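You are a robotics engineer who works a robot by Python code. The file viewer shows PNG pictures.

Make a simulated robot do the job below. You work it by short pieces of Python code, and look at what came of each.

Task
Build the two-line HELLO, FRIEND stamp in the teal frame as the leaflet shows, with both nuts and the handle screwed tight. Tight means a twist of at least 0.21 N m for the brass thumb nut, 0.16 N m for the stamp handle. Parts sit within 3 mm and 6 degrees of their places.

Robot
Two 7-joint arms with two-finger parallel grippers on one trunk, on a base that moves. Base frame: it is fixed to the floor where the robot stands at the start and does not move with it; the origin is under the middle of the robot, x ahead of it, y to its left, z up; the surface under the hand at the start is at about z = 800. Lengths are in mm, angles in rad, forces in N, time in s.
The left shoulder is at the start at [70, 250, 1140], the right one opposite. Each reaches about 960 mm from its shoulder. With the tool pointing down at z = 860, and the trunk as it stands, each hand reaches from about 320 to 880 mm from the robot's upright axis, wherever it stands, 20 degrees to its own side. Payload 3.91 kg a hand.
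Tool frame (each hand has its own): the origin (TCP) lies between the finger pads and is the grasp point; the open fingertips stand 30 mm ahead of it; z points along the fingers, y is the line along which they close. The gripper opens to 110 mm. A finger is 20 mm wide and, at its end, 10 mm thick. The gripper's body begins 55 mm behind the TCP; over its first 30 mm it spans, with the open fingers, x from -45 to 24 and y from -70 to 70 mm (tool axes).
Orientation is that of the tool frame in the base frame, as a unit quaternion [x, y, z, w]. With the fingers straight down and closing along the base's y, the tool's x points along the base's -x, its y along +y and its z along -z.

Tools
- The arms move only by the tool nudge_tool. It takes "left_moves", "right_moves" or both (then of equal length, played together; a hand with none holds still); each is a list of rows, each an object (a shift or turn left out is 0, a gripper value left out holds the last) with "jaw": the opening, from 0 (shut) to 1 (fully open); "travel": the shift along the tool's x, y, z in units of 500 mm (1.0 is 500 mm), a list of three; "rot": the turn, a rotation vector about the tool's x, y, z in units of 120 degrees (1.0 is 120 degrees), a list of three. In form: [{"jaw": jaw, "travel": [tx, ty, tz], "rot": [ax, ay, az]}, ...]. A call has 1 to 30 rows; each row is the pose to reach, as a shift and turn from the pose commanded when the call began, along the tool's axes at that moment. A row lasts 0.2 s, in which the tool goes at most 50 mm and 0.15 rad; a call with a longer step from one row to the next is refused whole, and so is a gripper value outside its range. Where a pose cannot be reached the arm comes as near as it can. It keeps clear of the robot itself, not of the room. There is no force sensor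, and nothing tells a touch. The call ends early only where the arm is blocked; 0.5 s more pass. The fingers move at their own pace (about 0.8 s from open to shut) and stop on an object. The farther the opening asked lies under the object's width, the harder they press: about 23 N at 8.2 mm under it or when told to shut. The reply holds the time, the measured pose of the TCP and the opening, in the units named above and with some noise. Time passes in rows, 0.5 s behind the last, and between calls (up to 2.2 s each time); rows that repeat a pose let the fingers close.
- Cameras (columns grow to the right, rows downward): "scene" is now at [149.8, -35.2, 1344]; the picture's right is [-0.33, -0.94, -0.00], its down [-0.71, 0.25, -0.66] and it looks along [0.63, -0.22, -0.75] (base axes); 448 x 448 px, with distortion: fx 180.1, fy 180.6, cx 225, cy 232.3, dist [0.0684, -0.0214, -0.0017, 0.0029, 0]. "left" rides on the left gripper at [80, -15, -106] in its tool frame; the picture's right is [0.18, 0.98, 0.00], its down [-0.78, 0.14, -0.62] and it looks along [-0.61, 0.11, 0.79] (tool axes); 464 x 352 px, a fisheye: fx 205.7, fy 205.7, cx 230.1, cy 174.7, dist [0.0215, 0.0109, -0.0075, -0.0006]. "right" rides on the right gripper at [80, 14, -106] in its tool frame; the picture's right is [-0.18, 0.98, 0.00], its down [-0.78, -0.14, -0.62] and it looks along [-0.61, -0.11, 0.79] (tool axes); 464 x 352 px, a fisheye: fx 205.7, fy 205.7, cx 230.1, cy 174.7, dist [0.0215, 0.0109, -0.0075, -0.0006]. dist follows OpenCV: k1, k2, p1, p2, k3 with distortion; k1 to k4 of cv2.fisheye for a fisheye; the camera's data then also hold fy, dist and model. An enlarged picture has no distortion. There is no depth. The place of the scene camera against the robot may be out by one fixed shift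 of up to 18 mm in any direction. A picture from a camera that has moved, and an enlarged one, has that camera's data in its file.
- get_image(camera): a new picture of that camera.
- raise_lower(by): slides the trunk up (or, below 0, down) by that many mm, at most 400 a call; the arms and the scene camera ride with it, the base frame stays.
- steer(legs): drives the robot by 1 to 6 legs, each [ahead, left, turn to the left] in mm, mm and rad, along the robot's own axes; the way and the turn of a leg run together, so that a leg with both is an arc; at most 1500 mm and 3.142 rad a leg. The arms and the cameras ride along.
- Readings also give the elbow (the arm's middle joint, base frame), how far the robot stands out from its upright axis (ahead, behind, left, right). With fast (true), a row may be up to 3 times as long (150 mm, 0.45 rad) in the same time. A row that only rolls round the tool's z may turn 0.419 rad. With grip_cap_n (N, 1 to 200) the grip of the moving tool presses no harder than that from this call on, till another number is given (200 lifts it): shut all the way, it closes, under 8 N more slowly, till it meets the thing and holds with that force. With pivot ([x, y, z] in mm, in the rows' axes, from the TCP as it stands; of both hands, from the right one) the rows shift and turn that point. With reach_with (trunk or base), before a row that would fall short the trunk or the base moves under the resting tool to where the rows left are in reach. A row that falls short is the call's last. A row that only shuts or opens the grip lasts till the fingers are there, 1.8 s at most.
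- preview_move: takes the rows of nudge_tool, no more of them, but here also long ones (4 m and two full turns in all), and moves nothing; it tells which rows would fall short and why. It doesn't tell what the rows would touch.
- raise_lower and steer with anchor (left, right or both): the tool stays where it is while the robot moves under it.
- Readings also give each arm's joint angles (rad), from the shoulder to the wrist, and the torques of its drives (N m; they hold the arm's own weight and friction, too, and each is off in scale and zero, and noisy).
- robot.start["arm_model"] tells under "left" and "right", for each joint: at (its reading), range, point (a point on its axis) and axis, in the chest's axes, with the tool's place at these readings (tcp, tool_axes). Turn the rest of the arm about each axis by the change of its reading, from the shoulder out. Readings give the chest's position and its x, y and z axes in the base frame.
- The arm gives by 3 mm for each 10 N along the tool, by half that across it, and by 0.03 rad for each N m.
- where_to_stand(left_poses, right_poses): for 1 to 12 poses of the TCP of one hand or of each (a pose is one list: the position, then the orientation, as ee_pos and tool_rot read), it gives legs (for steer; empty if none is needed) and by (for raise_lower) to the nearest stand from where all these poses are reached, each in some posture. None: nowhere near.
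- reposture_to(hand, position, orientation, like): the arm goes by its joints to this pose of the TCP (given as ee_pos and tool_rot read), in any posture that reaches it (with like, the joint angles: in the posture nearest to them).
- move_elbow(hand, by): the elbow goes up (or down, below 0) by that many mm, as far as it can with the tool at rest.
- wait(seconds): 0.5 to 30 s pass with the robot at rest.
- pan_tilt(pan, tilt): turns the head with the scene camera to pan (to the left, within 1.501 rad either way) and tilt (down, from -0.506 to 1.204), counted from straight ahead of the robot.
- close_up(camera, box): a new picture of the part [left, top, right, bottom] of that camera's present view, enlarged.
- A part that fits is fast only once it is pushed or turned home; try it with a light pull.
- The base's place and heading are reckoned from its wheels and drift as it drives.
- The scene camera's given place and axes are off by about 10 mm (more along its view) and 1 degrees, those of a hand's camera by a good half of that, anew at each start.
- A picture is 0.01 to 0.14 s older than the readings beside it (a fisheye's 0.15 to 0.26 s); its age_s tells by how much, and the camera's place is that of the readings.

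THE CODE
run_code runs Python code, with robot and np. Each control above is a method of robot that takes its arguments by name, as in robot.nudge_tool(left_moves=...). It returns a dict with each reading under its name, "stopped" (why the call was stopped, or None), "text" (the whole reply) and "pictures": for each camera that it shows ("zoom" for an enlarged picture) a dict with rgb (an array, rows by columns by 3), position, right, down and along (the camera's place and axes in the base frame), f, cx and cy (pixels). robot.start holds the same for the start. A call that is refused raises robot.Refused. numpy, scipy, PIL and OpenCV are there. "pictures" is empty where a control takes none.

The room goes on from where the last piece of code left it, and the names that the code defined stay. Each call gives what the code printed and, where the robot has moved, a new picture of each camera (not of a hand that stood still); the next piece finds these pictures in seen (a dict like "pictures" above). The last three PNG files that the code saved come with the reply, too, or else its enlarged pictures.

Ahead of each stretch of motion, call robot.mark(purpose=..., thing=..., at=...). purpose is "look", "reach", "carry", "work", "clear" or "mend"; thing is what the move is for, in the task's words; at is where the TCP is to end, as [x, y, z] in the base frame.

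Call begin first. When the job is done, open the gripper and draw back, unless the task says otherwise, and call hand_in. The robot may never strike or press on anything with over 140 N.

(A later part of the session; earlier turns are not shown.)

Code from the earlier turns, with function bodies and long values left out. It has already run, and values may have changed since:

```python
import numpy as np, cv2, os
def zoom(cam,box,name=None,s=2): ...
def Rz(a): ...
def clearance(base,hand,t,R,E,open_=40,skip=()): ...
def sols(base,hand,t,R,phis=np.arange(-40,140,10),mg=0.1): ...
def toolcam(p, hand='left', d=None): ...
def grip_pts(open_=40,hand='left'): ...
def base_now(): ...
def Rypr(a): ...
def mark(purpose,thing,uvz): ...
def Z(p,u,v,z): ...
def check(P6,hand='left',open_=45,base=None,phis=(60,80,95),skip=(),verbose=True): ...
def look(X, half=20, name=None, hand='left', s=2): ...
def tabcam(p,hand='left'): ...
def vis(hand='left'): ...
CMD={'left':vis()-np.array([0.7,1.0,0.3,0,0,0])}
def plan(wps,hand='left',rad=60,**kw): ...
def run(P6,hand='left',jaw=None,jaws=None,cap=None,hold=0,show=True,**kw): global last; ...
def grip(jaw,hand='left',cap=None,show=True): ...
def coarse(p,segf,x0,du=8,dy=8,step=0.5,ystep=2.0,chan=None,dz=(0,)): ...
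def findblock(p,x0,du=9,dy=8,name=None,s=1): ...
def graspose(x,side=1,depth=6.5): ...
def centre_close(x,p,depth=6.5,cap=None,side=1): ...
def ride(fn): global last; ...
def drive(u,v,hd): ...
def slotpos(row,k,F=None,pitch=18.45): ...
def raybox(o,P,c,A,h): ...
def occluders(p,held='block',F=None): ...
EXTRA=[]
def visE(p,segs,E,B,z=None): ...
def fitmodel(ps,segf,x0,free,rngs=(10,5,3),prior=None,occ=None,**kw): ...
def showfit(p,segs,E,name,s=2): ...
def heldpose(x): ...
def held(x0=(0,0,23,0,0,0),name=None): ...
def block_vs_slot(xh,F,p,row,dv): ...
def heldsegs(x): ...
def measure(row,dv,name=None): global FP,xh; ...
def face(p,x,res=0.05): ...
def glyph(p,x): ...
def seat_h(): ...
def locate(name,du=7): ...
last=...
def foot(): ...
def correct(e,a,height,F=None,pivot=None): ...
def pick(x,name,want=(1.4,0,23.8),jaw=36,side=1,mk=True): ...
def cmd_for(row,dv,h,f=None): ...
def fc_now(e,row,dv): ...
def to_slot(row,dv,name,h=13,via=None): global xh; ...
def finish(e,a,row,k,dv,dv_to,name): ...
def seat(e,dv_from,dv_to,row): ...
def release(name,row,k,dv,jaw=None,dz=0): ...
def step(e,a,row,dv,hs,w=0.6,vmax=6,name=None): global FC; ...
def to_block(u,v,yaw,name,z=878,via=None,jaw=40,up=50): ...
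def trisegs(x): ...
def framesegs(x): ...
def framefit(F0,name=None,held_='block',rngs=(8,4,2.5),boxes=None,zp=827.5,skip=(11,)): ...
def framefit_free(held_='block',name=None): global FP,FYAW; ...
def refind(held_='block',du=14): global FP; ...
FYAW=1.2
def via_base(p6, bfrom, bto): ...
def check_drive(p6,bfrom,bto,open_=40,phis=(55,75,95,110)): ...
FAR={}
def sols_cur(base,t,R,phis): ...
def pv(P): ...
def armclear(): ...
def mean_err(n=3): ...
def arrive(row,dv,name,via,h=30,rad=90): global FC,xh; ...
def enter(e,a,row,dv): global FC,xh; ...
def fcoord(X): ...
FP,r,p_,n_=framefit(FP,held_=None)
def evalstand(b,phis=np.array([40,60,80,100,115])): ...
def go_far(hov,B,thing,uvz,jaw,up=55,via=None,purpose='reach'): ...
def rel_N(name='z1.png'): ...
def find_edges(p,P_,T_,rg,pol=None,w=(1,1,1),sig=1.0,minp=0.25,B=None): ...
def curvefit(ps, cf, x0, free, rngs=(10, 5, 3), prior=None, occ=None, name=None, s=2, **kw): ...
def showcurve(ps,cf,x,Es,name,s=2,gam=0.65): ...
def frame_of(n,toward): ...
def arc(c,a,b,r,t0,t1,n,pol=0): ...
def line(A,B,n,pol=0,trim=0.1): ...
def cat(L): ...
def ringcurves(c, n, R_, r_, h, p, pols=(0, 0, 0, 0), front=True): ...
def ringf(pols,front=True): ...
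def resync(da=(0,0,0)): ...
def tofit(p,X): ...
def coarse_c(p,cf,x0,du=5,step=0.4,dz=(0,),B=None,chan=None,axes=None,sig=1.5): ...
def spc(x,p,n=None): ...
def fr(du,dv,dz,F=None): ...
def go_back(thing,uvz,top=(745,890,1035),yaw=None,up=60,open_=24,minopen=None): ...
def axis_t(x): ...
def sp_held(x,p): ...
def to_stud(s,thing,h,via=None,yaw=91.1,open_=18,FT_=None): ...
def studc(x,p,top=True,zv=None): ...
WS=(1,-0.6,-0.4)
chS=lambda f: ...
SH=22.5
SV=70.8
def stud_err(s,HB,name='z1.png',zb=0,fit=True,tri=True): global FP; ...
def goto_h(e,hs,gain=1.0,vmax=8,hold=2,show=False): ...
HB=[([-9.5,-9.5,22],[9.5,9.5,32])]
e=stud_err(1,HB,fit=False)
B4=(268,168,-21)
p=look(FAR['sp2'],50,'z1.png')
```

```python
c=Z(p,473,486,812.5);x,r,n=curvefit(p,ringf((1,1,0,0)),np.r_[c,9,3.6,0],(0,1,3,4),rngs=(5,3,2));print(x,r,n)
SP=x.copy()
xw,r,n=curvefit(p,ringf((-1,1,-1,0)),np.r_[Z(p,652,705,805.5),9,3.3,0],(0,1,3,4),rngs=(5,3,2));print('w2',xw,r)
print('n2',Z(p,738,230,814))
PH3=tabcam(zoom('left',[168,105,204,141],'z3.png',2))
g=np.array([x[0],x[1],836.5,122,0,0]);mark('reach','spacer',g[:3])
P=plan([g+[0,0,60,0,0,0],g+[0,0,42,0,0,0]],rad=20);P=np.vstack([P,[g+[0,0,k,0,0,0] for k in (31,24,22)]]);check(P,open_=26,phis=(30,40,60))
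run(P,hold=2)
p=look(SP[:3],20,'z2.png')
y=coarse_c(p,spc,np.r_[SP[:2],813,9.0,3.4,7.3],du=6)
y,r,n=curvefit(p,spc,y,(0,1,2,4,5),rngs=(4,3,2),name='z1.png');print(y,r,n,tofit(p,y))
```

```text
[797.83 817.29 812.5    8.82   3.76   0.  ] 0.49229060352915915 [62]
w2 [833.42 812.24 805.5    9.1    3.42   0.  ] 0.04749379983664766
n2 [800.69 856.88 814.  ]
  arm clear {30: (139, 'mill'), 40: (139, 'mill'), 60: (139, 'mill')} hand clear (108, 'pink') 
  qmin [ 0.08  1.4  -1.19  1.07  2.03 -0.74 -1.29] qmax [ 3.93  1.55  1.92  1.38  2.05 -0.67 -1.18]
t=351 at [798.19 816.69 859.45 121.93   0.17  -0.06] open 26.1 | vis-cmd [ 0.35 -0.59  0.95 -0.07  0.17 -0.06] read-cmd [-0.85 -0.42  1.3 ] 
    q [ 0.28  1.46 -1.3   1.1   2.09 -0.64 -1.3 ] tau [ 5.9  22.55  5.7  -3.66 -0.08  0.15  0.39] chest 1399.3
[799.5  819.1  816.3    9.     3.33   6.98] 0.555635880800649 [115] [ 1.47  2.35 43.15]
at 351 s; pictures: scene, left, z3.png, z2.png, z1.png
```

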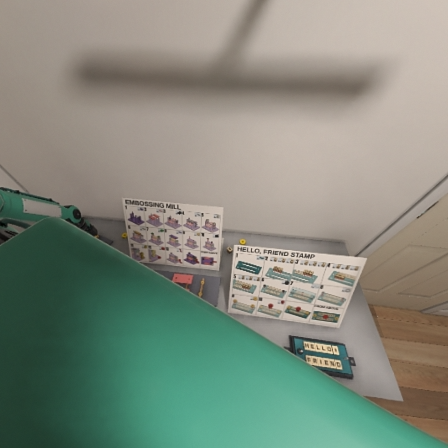

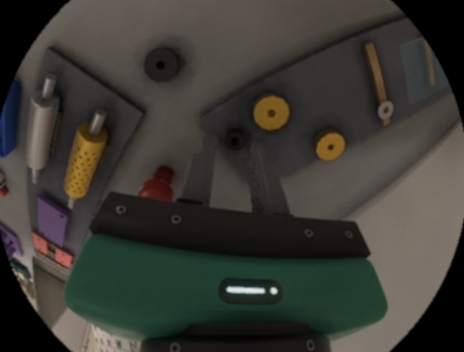

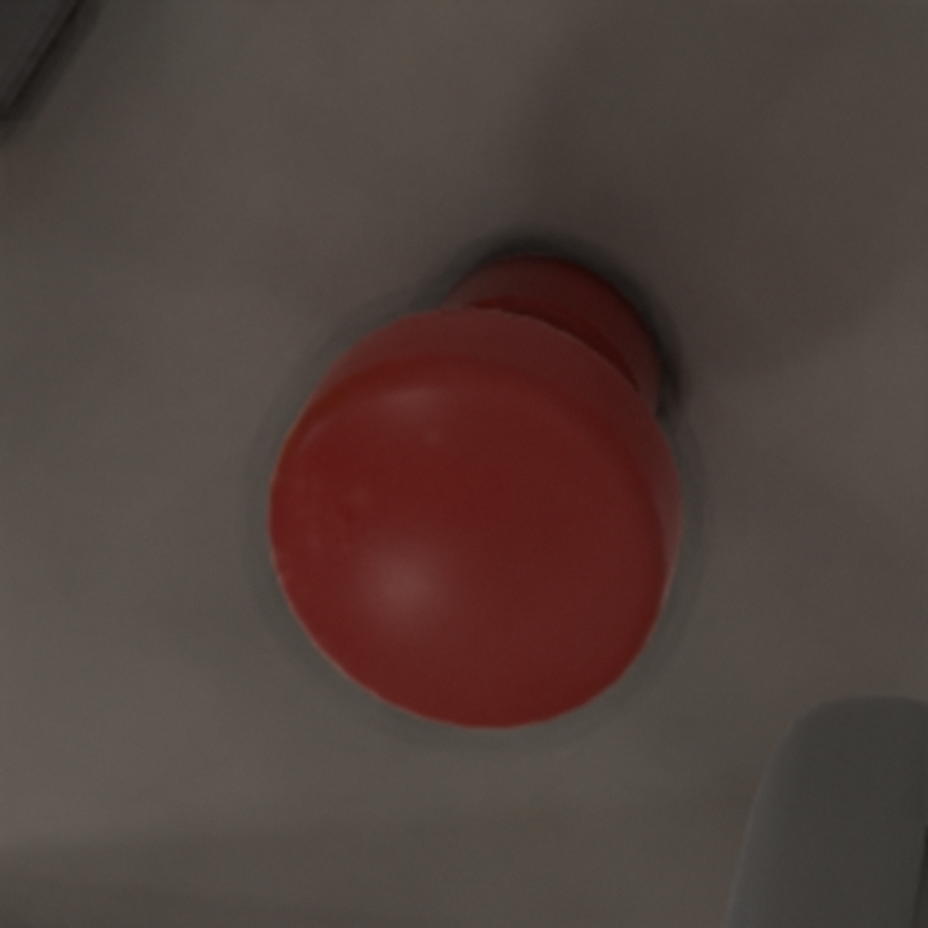

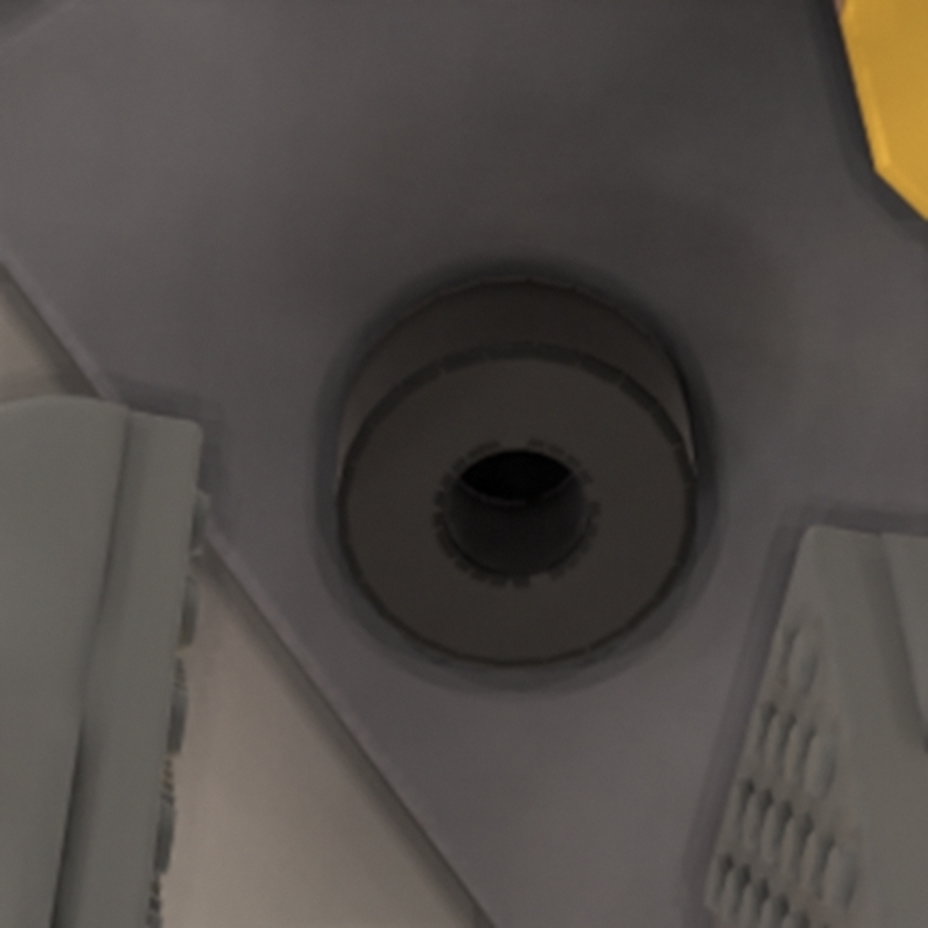

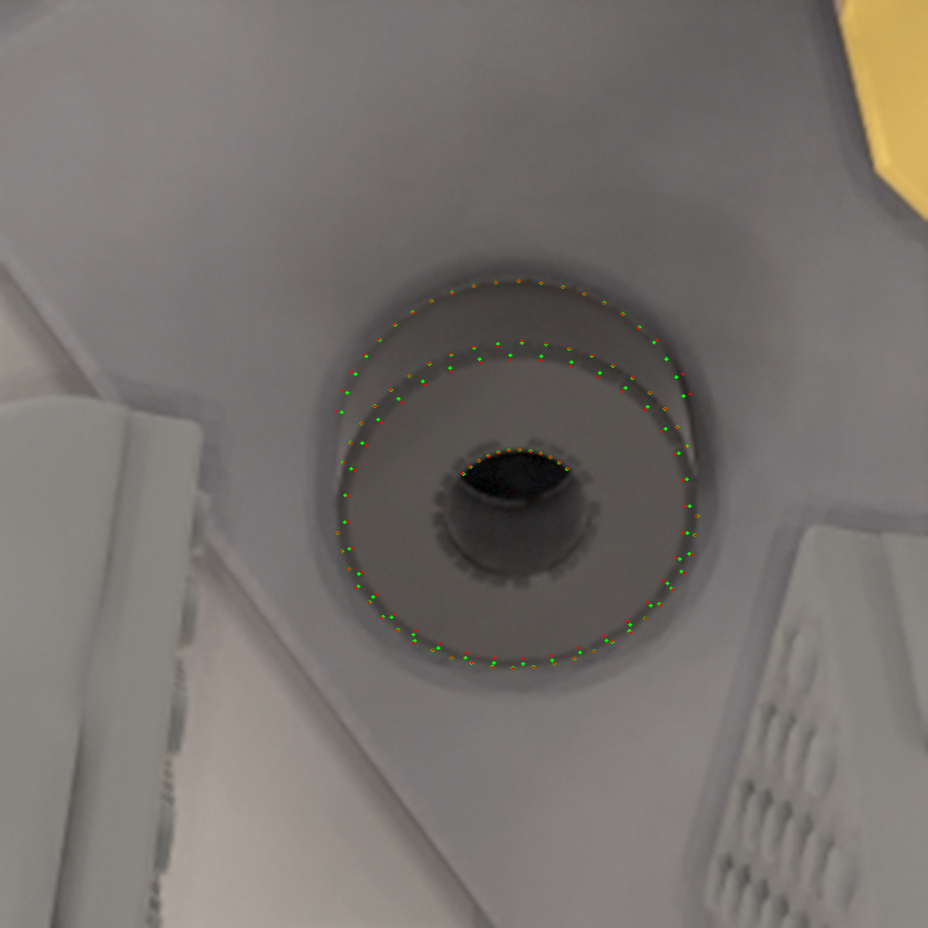

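```python
t=tofit(p,y);c=CMD['left'].copy();c[:3]+=p['Rtool']@np.array([t[0]*.6,t[1]*.7,t[2]-24.0])
run(plan([c+[0,0,7,0,0,0],c],vmax=8,rad=4),hold=2)
p=look(y[:3],20)
y=coarse_c(p,spc,np.r_[y[:3],9.0,3.4,7.1],du=4)
y,r,n=curvefit(p,spc,y,(0,1,2,4,5),rngs=(4,3,2),name='z1.png');t=tofit(p,y);print(y,r,n,t)
assert abs(t[0])<3.5 and abs(t[1])<3 and 21.5<t[2]<27 and r<0.9
c=CMD['left'].copy();c[:3]+=p['Rtool']@np.array([t[0]*.7,t[1]*.7,np.clip(t[2]-23.5,-1,1.5)])
run([c,c],jaws=[None,0]);print(last['left_opening'])
p=look(y[:3],20,'z2.png')
```

```text
t=352 at [799.86 817.98 839.54 121.82   0.16  -0.09] open 26.1 | vis-cmd [ 1.06 -0.89  0.19 -0.18  0.16 -0.09] read-cmd [1.28 0.86 0.15] 
    q [ 0.28  1.41 -1.29  1.03  2.1  -0.64 -1.33] tau [ 6.35 22.98  5.95 -3.13 -0.16  0.14  0.38] chest 1399.3
[798.95 818.55 814.54   9.     3.29   7.01] 0.6163166629340443 [112] [ 1.04 -0.52 25.  ]
t=353 at [800.7  818.5  838.1  121.9    0.01   0.05] open 15.8 | vis-cmd [ 2.58 -0.79  0.25 -0.1   0.01  0.05] read-cmd [ 3.05 -0.    1.15] 
    q [ 0.28  1.41 -1.29  1.02  2.1  -0.65 -1.33] tau [ 6.57 22.25  4.2  -3.95 -0.04  0.04  0.57] chest 1399.3
15.8
at 353 s; pictures: scene, left, z1.png, z2.png
```

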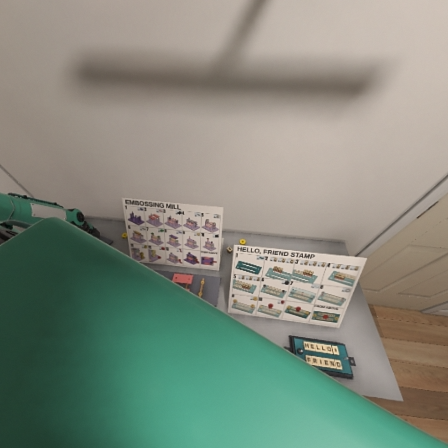

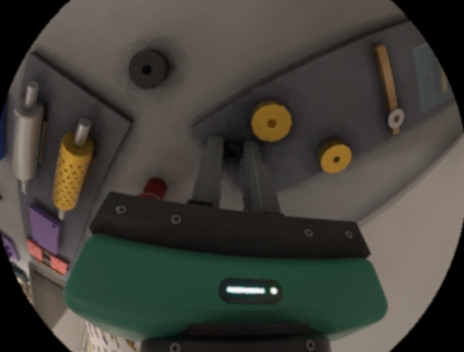

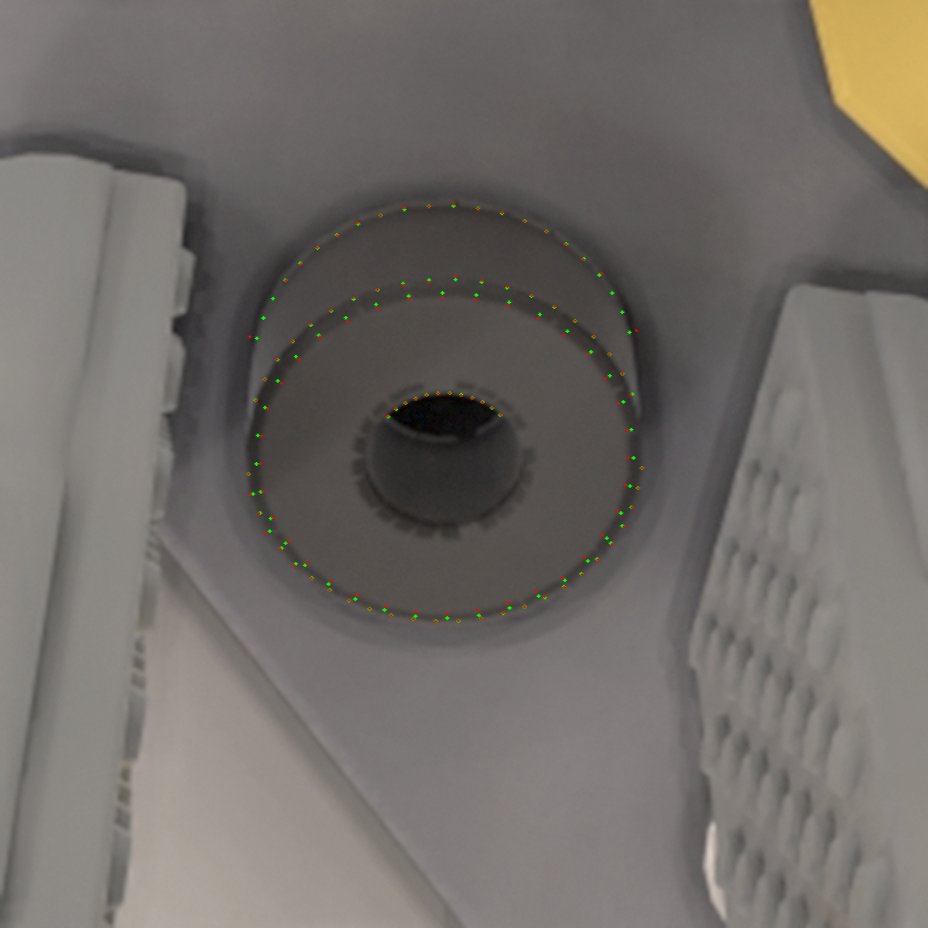

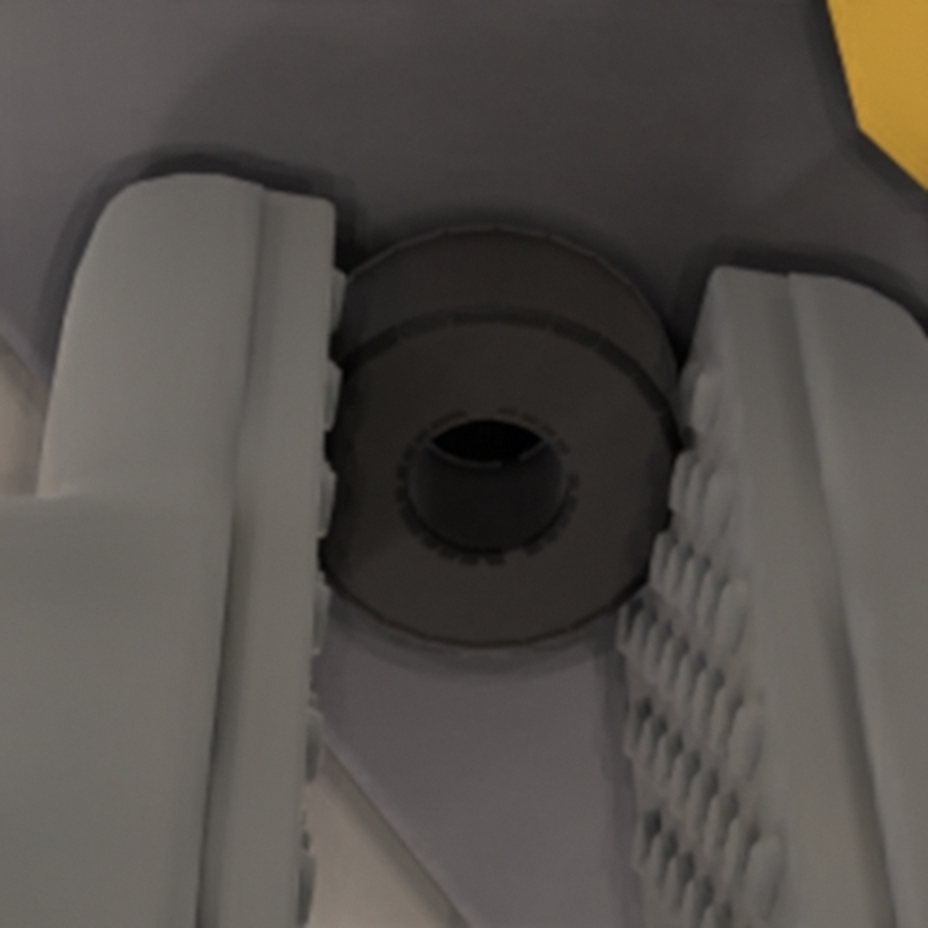

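```python
go_back('spacer',fr(0,-71,32),top=(780,812,1012),yaw=112,minopen=14)
pt=toolcam(zoom('left',[208,125,258,175]))
def fit_sp(pt):
    x0=coarse_c(pt,sp_held,[0,0,23.5,9,3.5,7.8,0,0],du=3,step=.25)
    xa,r,n=curvefit(pt,sp_held,x0,(0,1,2,4,5),rngs=(4,3,2),name='z2.png',s=1);xb,r2,n=curvefit(pt,sp_held,xa,(0,1,2,4,5,6),rngs=(3,2));print(xa,r,xb,r2);return (xa+xb)/2
xs=fit_sp(pt)
to_stud(-1,'spacer',50)
xs2=fit_sp(toolcam(zoom('left',[208,125,258,175])))
refind();p_=framefit_free(HB,'z3.png');p=look(fr(0,-71,15),24,'z1.png')
```

```text
arm clear {40: (140, 'mill'), 60: (140, 'mill'), 80: (140, 'mill')} hand clear (107, 'pink') 
  qmin [-1.06  1.31 -0.31  1.06  1.69 -0.97 -1.25] qmax [ 4.81  1.37  1.16  1.45  1.72 -0.84 -1.18]
  drive clear (112, 'pink')
t=355 at [ 782.24  809.65 1011.25  111.99    0.17   -0.39] open 15.8 | vis-cmd [ 2.24 -2.35 -0.75 -0.01  0.17 -0.39] read-cmd [ 1.04 -1.09  1.5 ] 
    q [ 0.3   1.83 -1.27  1.47  2.09 -0.69 -1.38] tau [ 5.31 22.04  7.17 -3.79 -0.11  0.02  0.3 ] chest 1399.3
((np.float64(191.79315092725483), 'wall'), (np.float64(123.0692496611887), 'pink')) 36.0
base [  62.24   49.5   -20.32 1400.  ] hand [ 573.66  702.63 1011.94  112.43   -0.02    0.09] None
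[ 0.65 -0.14 23.19  9.    3.49  7.62  0.    0.  ] 0.370181991464267 [ 0.43 -0.08 23.56  9.    3.49  7.74 -0.37  0.  ] 0.37758733804679634
  arm clear {60: (186, 'hello'), 80: (186, 'hello'), 95: (186, 'hello')} hand clear (72, 'purple') 
  qmin [-1.18 -0.07 -2.01  1.22  1.06 -1.24 -1.22] qmax [ 5.08  1.44  0.87  2.3   1.44 -1.09  0.37]
t=363 at [ 510.3  -241.98  905.59   91.24    0.13   -0.37] open 15.8 | vis-cmd [ 1.71 -4.7  -1.92  0.14  0.13 -0.37] read-cmd [ 2.29 -2.92 -1.01] 
    q [ 0.72 -0.06 -1.19  1.24  0.63 -1.59 -0.09] tau [21.65 -8.91  6.22  6.49 -0.14  0.01  0.4 ] chest 1398.4
[-0.08  0.02 24.32  9.    3.61  8.12  0.    0.  ] 0.2183083030257178 [-0.12  0.03 24.39  9.    3.61  8.14 -0.08  0.  ] 0.2208551627396402
   coarse frame [ 506.88 -180.29  827.5     0.94]
   frame [ 505.   -138.21  826.64    1.31] res 0.12 [33, 33]
at 363 s; pictures: scene, right, left, z2.png, z3.png, z1.png
```

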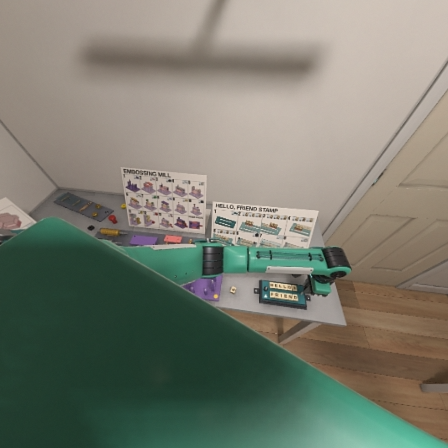

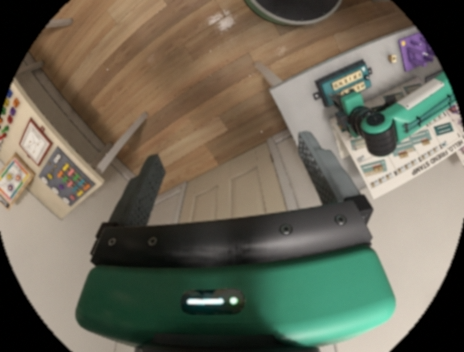

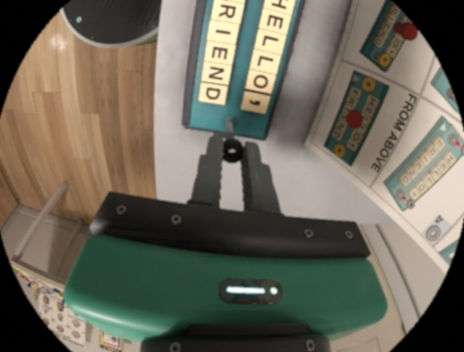

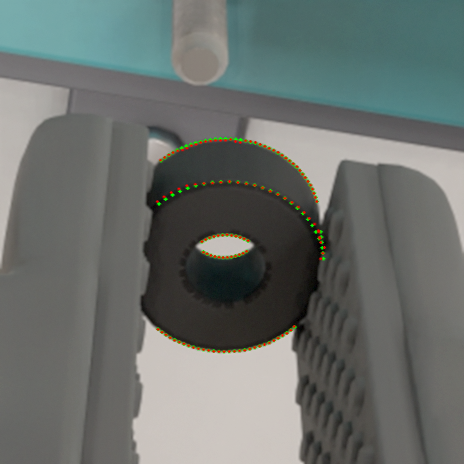

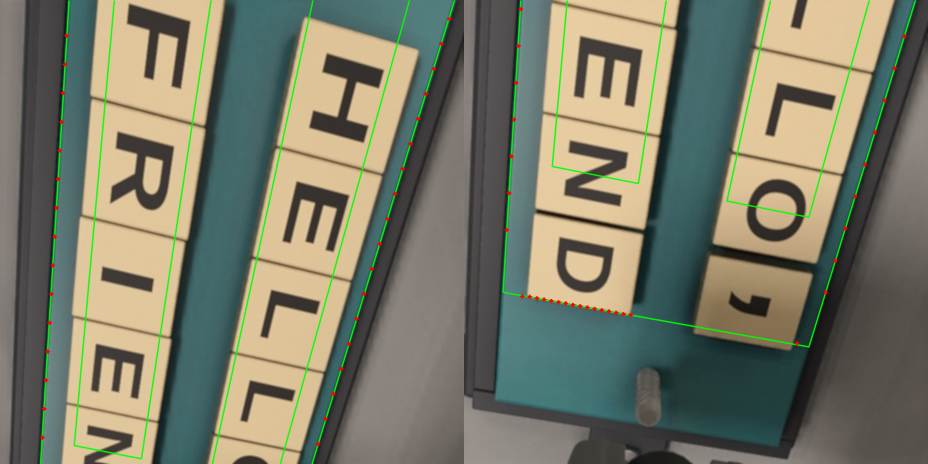

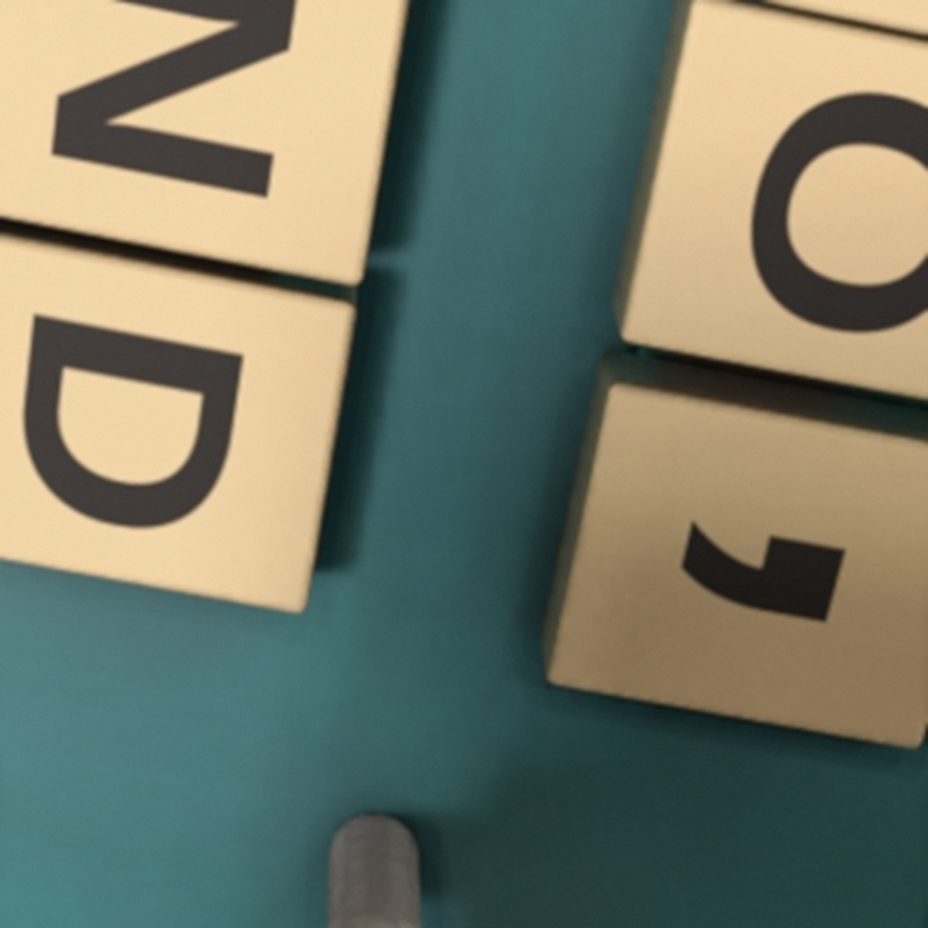

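```python
def seed_stud(s,X,du=8,HB=None,zb=0):
    global FP
    p=look(np.array(X)+[0,0,12],24);x=coarse_c(p,lambda x,p:studc(x,p,False),np.r_[X[:2],827.3+zb,2.97,SH-zb,2.2],du=du,step=.3,chan=chS,B=occluders(p,HB))
    FP=np.r_[x[:3]-Rz(np.radians(FYAW))@np.array([0,s*SV,zb]),FYAW];print('   seeded',FP);return p,x
X=Z(p,374,858,827);print(X);FYAW=1.1
p,x=seed_stud(-1,X,3,HB)
p_=framefit_free(HB,'z3.png')
p=look(fr(0,-71,12),24);x,r,n=curvefit(p,studc,np.r_[fr(0,-SV,0),2.97,SH,2.2],(0,1,3,4),rngs=(8,4,3,2),w=WS,name='z1.png');print(x,r,n,'in frame',fcoord(x[:3]))
xs=(xs+xs2)/2;FT=xs[:3]+[0,0,8.1];print(FT)
ft=p['ttool']+p['Rtool']@FT;print('foot - stud top',ft-(x[:3]+[0,0,x[4]]))
```

```text
[ 507.22 -237.29  827.  ]
   seeded [ 505.86 -166.21  827.3     1.1 ]
   frame [ 505.65 -166.17  826.74    1.3 ] res 0.14 [45, 57]
[ 507.25 -237.4   826.74    2.92   22.95    2.2 ] 0.16926092101090962 [60] in frame [ -0.02 -71.24   0.  ]
[ 0.22 -0.04 31.97]
foot - stud top [ 3.21 -4.43 23.93]
at 363 s; pictures: z3.png, z1.png
```

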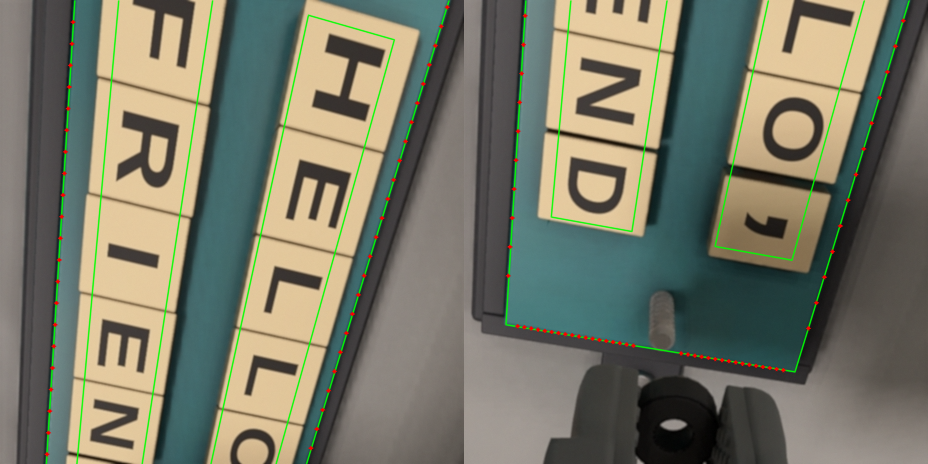

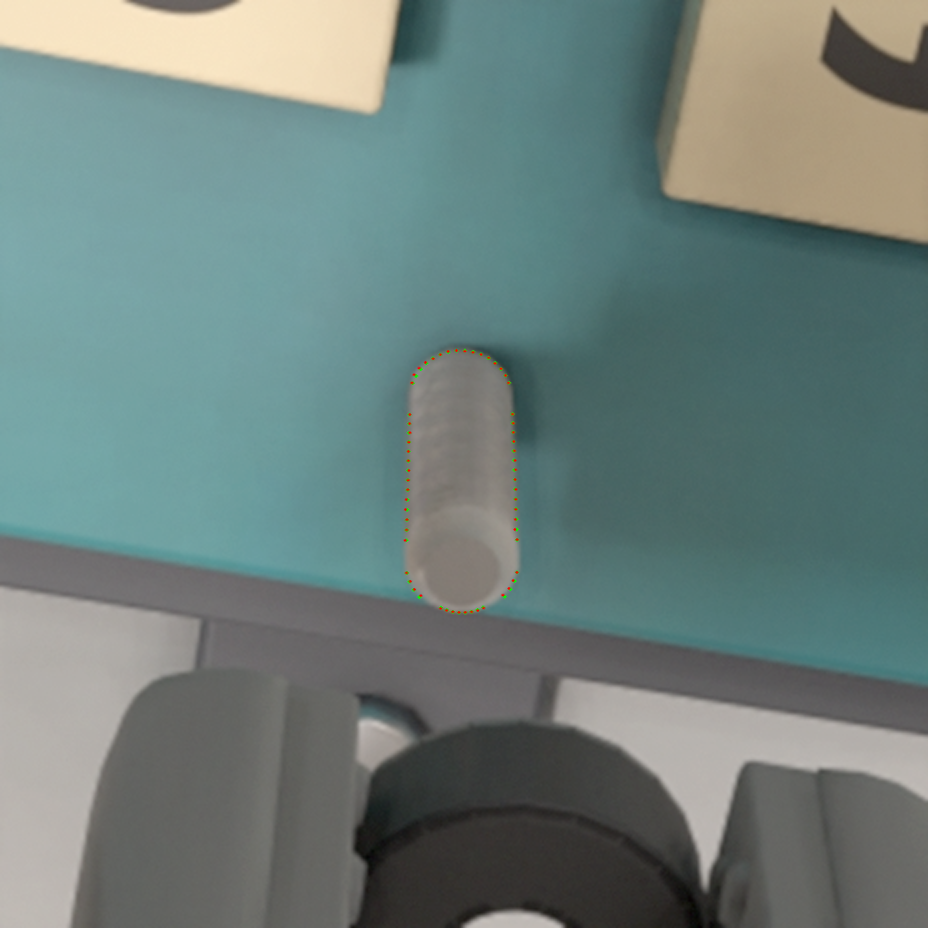

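```python
SV=71.0;SH=22.8
def serr(s,HB,zb=0,**k):
    if s<0: seed_stud(s,fr(0,s*SV,zb),3.5,HB,zb)
    return stud_err(s,HB,zb=zb,tri=s>0,**k)
e=np.array([3.21,-4.43,23.93+SH]);goto_h(e,[SH+12,SH+3],gain=0.8,vmax=10)
e=serr(-1,HB)
assert np.hypot(*e[:2])<3 and e[2]>SH
goto_h(e,[SH+1.5,SH-4],gain=0.85,vmax=3.5)
e=serr(-1,HB,name='z2.png')
```

```text
seeded [ 506.65 -165.77  827.3     1.3 ]
   frame [ 506.53 -165.69  826.7     1.37] res 0.12 [45, 32] | by frame [ 2.5  -0.52 25.85] by stud [ 2.56 -0.17 25.85] res 0.20 [23] tilt [91.27  0.24 -0.31]
   seeded [ 507.61 -166.79  827.3     1.3 ]
   frame [ 507.71 -166.2   828.01    1.24] res 0.11 [46, 32] | by frame [-0.3   0.87 21.89] by stud [-0.22  1.29 21.89] res 0.10 [16] tilt [91.14 -0.1  -0.38]
at 367 s; pictures: scene, left, z1.png, z2.png
```

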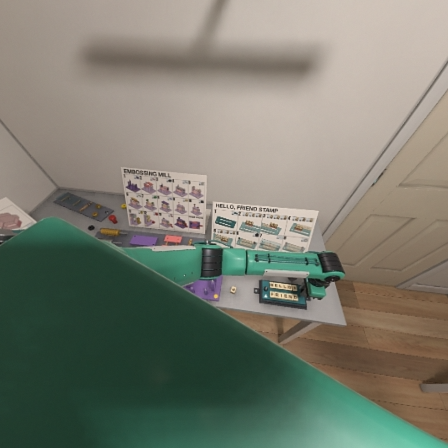

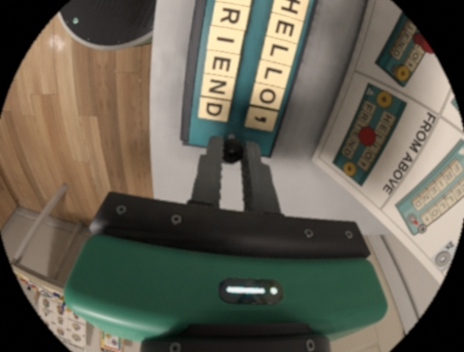

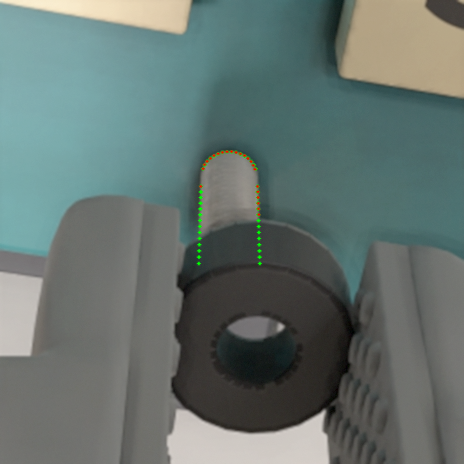

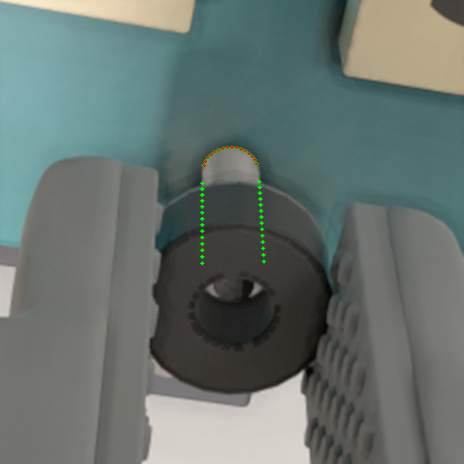

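```python
c=CMD['left'].copy()
run([c+[0,-0.6,1.0,0,0,0],c+[0.1,-1.3,0.8,0,0,0],c+[0.1,-1.4,-1,0,0,0]],hold=2,show=False)
e=serr(-1,HB,name='z2.png')
```

```text
seeded [ 505.63 -166.41  827.3     1.3 ]
   frame [ 505.65 -166.16  827.27    1.34] res 0.07 [44, 31] | by frame [-0.52 -0.64 17.42] by stud [-0.51 -0.25 17.42] res 0.11 [15] tilt [91.2  -0.04 -0.39]
at 368 s; pictures: scene, left, z2.png
```

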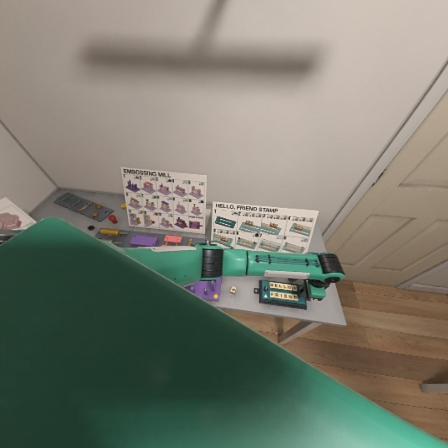

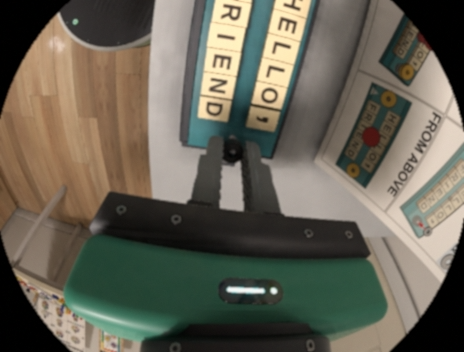

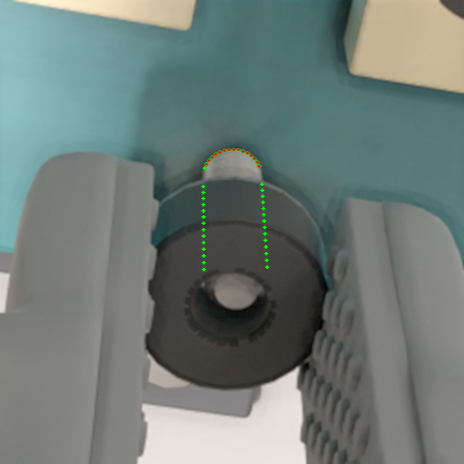

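```python
goto_h(e,[8,0.4],gain=0.6,vmax=8)
e=stud_err(-1,HB,fit=False,tri=False)
assert e[2]<2.2
mark('clear','spacer',CMD['left'][:3]+[0,0,45]);grip(27,show=False)
p=look(fr(0,-SV,10),22,'z1.png');EXTRA.append(([0,-SV,4],[9.5,9.5,4.6]))
print(CMD['left'],vis())
```

```text
frame [ 505.72 -165.98  826.57    1.23] res 0.16 [41, 29, 15] | by frame [0.69 0.11 1.33] tilt [91.05 -0.2  -0.21]
[ 504.16 -234.94  861.51   91.1     0.      0.  ] [ 508.76 -237.52  858.73   91.34   -0.23   -0.2 ]
at 370 s; pictures: scene, left, z1.png
```

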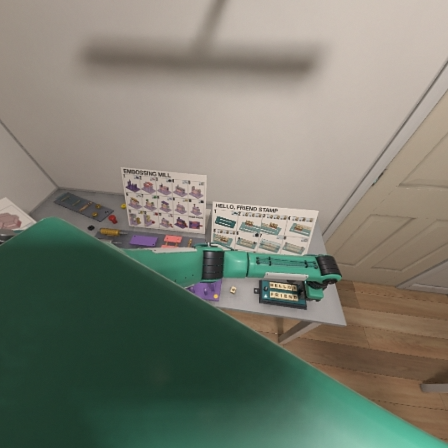

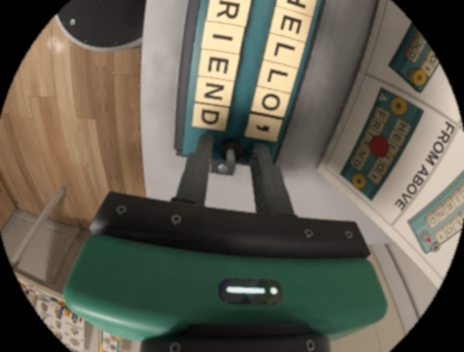

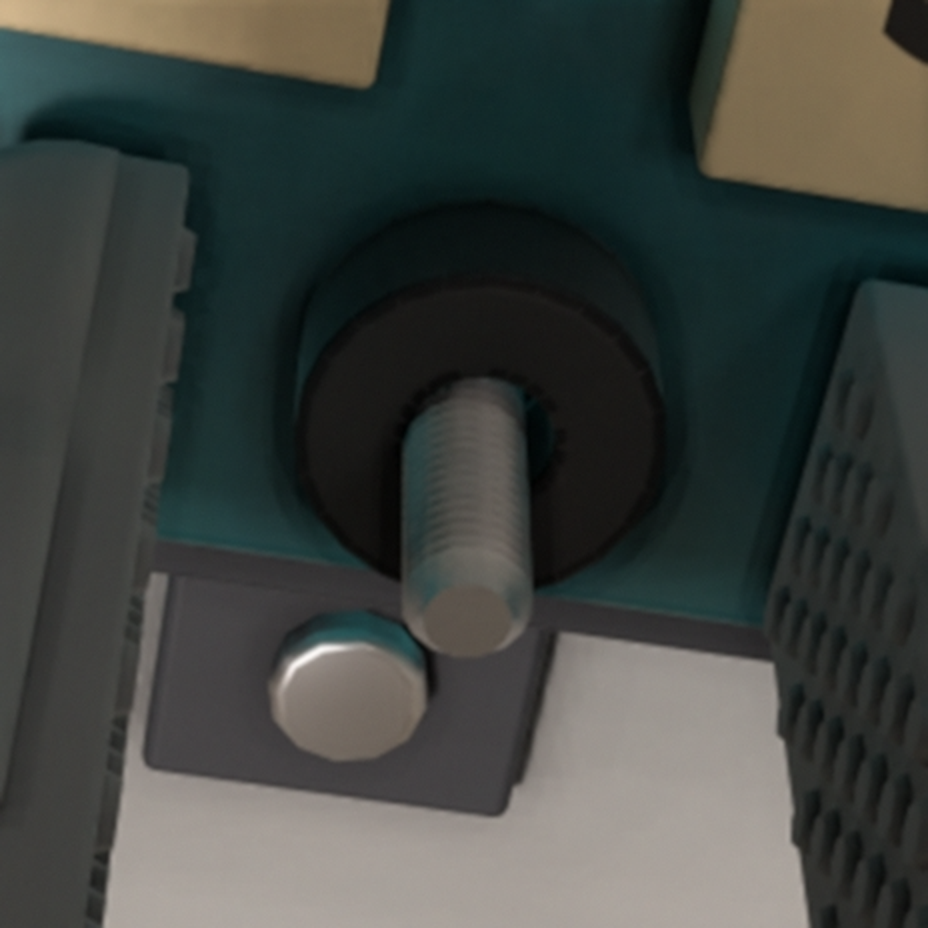

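```python
_grip_pts=grip_pts if '_grip_pts' not in globals() else _grip_pts
HELD_PTS=np.zeros((0,4))
def grip_pts(open_=40,hand='left'): return np.vstack([_grip_pts(open_,hand),HELD_PTS])
B5=(342,282,-18)
for z,ch in [(1015,1400),(905,1290),(838,1290),(838,1250)]:
    for ph,q,m,E in sols_cur((*B5,ch),[880,1042,z],Rypr([74,0,0]),(30,45,60,80))+[s for s in sols((*B5,ch),'left',[880,1042,z],Rypr([74,0,0]),phis=np.array([30,45,60,80]),mg=-9) if s[1][5]<0 and s[1][1]<np.pi/2]:
        if m>-0.05: print(z,ch,round(ph),q,round(m,2),clearance((*B5,ch),'left',np.array([880,1042,z]),Rypr([74,0,0]),E,75))
print({k:last[k] for k in last if 'right' in k and 'pictures' not in k});print([k for k in last])
```

```text
1015 1400 30 [-0.62  1.72 -0.44  0.97  2.46 -0.87 -2.47] 0.4 ((np.float64(92.0), 'wall'), (np.float64(63.89822399701609), 'wall'))
1015 1400 45 [ 0.09  1.63 -0.91  0.97  2.17 -0.96 -2.36] 0.64 ((np.float64(92.0), 'wall'), (np.float64(63.89822399701609), 'wall'))
1015 1400 60 [ 1.96  1.66 -2.55  0.97  1.9  -1.08 -2.3 ] 0.02 ((np.float64(92.0), 'wall'), (np.float64(63.89822399701609), 'wall'))
1015 1400 60 [-1.18  1.48  0.6   0.97  1.9  -1.08 -2.3 ] -0.03 ((np.float64(92.0), 'wall'), (np.float64(63.89822399701609), 'wall'))
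1015 1400 80 [-0.69  1.34  0.42  0.97  1.58 -1.24 -2.27] 0.46 ((np.float64(92.0), 'wall'), (np.float64(63.89822399701609), 'wall'))
905 1290 30 [-0.62  1.72 -0.44  0.97  2.46 -0.87 -2.47] 0.4 ((np.float64(92.0), 'wall'), (np.float64(63.89822399701609), 'wall'))
905 1290 45 [ 0.09  1.63 -0.91  0.97  2.17 -0.96 -2.36] 0.64 ((np.float64(92.0), 'wall'), (np.float64(63.89822399701609), 'wall'))
905 1290 60 [ 1.96  1.66 -2.55  0.97  1.9  -1.08 -2.3 ] 0.02 ((np.float64(92.0), 'wall'), (np.float64(63.89822399701609), 'wall'))
905 1290 60 [-1.18  1.48  0.6   0.97  1.9  -1.08 -2.3 ] -0.03 ((np.float64(92.0), 'wall'), (np.float64(63.89822399701609), 'wall'))
905 1290 80 [-0.69  1.34  0.42  0.97  1.58 -1.24 -2.27] 0.46 ((np.float64(66.6121237331611), 'pink'), (np.float64(63.89822399701609), 'wall'))
838 1290 30 [ 1.39  1.44 -2.47  0.82  2.47 -0.85 -2.51] 0.09 ((np.float64(92.0), 'wall'), (np.float64(63.89822399701609), 'wall'))
838 1290 45 [ 0.47  1.48 -1.32  0.82  2.17 -0.92 -2.41] 0.59 ((np.float64(87.16370552191677), 'pink'), (np.float64(63.89822399701609), 'wall'))
838 1290 60 [-0.17  1.41 -0.45  0.82  1.9  -1.02 -2.36] 0.65 ((np.float64(65.13670176150404), 'pink'), (np.float64(63.89822399701609), 'wall'))
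838 1290 80 [-0.3   1.28  0.01  0.82  1.57 -1.16 -2.33] 0.67 ((np.float64(39.69475793749803), 'pink'), (np.float64(63.89822399701609), 'wall'))
838 1250 30 [-0.99  1.69 -0.09  0.91  2.46 -0.86 -2.48] 0.17 ((np.float64(92.0), 'wall'), (np.float64(63.89822399701609), 'wall'))
838 1250 60 [-0.65  1.47  0.05  0.91  1.9  -1.05 -2.32] 0.5 ((np.float64(54.07751752174233), 'pink'), (np.float64(63.89822399701609), 'wall'))
838 1250 80 [-0.52  1.32  0.24  0.91  1.57 -1.21 -2.29] 0.63 ((np.float64(25.18227702727082), 'pink'), (np.float64(63.89822399701609), 'wall'))
{'right_ee_pos': [-47.3, -559.3, 1312.6], 'right_tool_rot': [0.481, 0.877, 0.001, 0.0], 'right_opening': 110.2, 'right_joint angles': [0.845, 1.339, -0.431, 2.21, -1.438, 2.004, -2.334], 'right_joint torques': [10.4, 12.0, 8.11, -1.27, 0.1, -0.08, 0.01], 'right_elbow': [-373.5, -473.3, 1347.6]}
['stopped', 'text', 'clock', 'left_ee_pos', 'left_tool_rot', 'left_opening', 'left_joint angles', 'left_joint torques', 'left_elbow', 'right_ee_pos', 'right_tool_rot', 'right_opening', 'right_joint angles', 'right_joint torques', 'right_elbow', "left joints allow a turn about the tool's z of", 'trunk travel left (down, up)', 'robot x, y, heading', 'stands out', 'chest position', 'chest axes', 'head pan, tilt', 'pictures']
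at 370 s; pictures: none, as the robot has not moved
```

```python
print(last['trunk travel left (down, up)'],last["left joints allow a turn about the tool's z of"])
go_far([876,1036,1010,74,0,0],B5,'plate',(880,1042,842),76,via=[[520,20,1005,86],[560,300,1025,82]])
resync()
PL1=tabcam(zoom('left',[175,0,295,120],'z1.png',2));print(base_now())
```

```text
[-834.0, 106.0] [3.142, -1.745]
  arm clear {60: (176, 'hello'), 80: (176, 'hello'), 95: (176, 'hello')} hand clear (74, 'purple') 
  qmin [-1.13 -0.08 -2.03  1.    1.14 -1.23 -2.24] qmax [ 1.39  1.45  0.76  2.19  1.57 -1.05  0.29]
  drive clear (55, 'pink')
t=376 at [ 630.17  778.83 1010.24   71.91   -0.07   -0.15] open 75.5 | vis-cmd [ 3.63 -2.5   0.24  0.24 -0.07 -0.15] read-cmd [ 2.21 -0.02  0.  ] 
    q [ 0.34  1.65 -1.17  1.03  2.15 -0.93 -2.33] tau [ 5.44 24.67  6.28 -4.64  0.01  0.16  0.43] chest 1399.7
base [ 348.02  292.91  -18.55 1399.6 ] hand [ 884.73 1039.73 1010.13   73.53    0.07   -0.1 ] None
((np.float64(85.22772641770086), 'wall'), (np.float64(56.51357805031148), 'wall')) 45.0
CMD [ 888.44 1037.34 1010.37   73.53    0.07   -0.1 ] vis [ 888.44 1037.34 1010.37   73.77    0.01   -0.24]
(np.float64(348.018222028044), np.float64(292.909913004731), np.float64(-18.548793466229093), 1399.6)
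at 379 s; pictures: scene, right, left, z1.png
```

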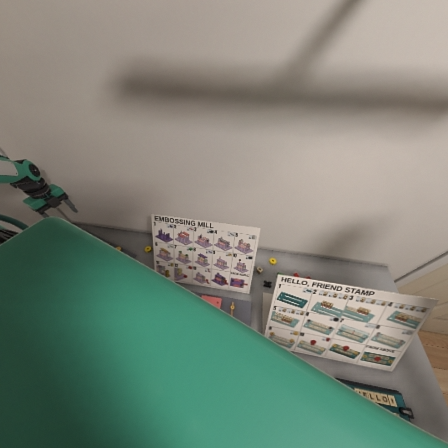

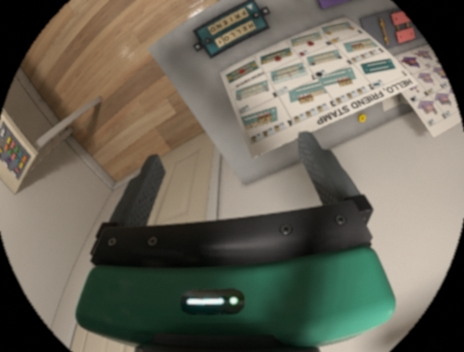

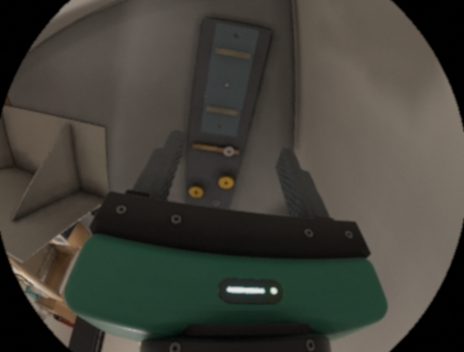

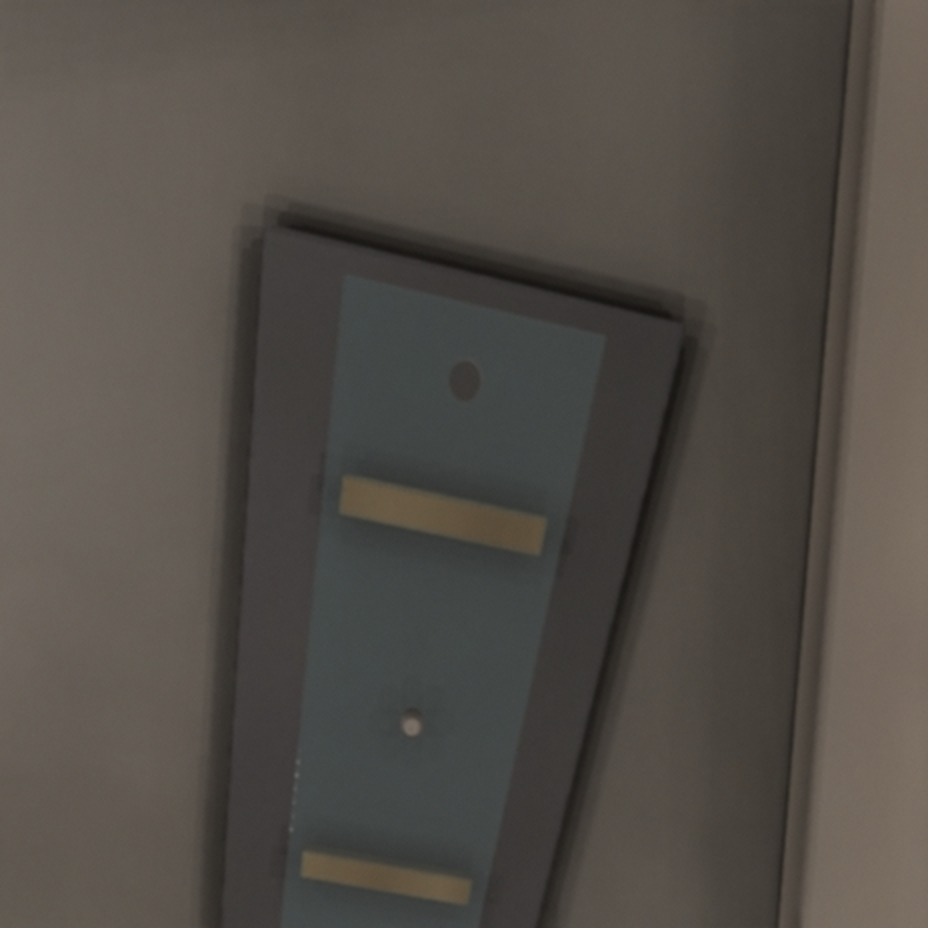

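```python
def platec(x,p,R=None,sides=True,holes=True):
    # x: centre of the top face, yaw, L, W, hole radius, half pitch
    R=Rz(np.radians(x[3])) if R is None else R;c=x[:3];a,b,n=R.T;L_,W_,rh,hp=x[4]/2,x[5]/2,x[6],x[7];f=lambda i,j:c+a*i+b*j;out=[]
    if sides: out+=[line(f(L_,-W_),f(L_,W_),20,-1),line(f(L_,W_),f(-L_,W_),50,-1,.03),line(f(-L_,W_),f(-L_,-W_),20,-1),line(f(-L_,-W_),f(L_,-W_),50,-1,.03)]
    if holes: out+=[arc(f(s*hp,0),a,b,rh,0,345,24,1) for s in (1,-1)]
    return cat(out)
WP=(-1,0.6,0.4)
pa=tabcam(zoom('left',[205,15,270,80],'z1.png',1));pb=tabcam(zoom('left',[190,80,255,145],'z2.png',1))
h1=Z(PL1,465,380,816);st=Z(PL1,411,718,816);print(h1,st,np.degrees(np.arctan2(*(h1-st)[[1,0]])),np.linalg.norm(h1-st))
x0=np.r_[st,np.degrees(np.arctan2(*(h1-st)[[1,0]])),168,58,3.7,71]
x,r,n=curvefit([pa,pb],platec,x0,(0,1,3,4,5),rngs=(12,6),w=WP)
x,r,n=curvefit([pa,pb],platec,x,(0,1,2,3,4,5,6),rngs=(6,4,3),w=WP,name='z3.png',s=2);print(x,r,n);PLT=x.copy()
```

```text
[ 905.13 1124.83  816.  ] [ 884.81 1055.54  816.  ] 73.66275734910482 72.21098440418608
[ 885.22 1056.4   820.84   73.91  168.23   57.94    3.51   71.  ] 0.17706110802208527 [89, 97]
at 379 s; pictures: z1.png, z2.png, z3.png
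```

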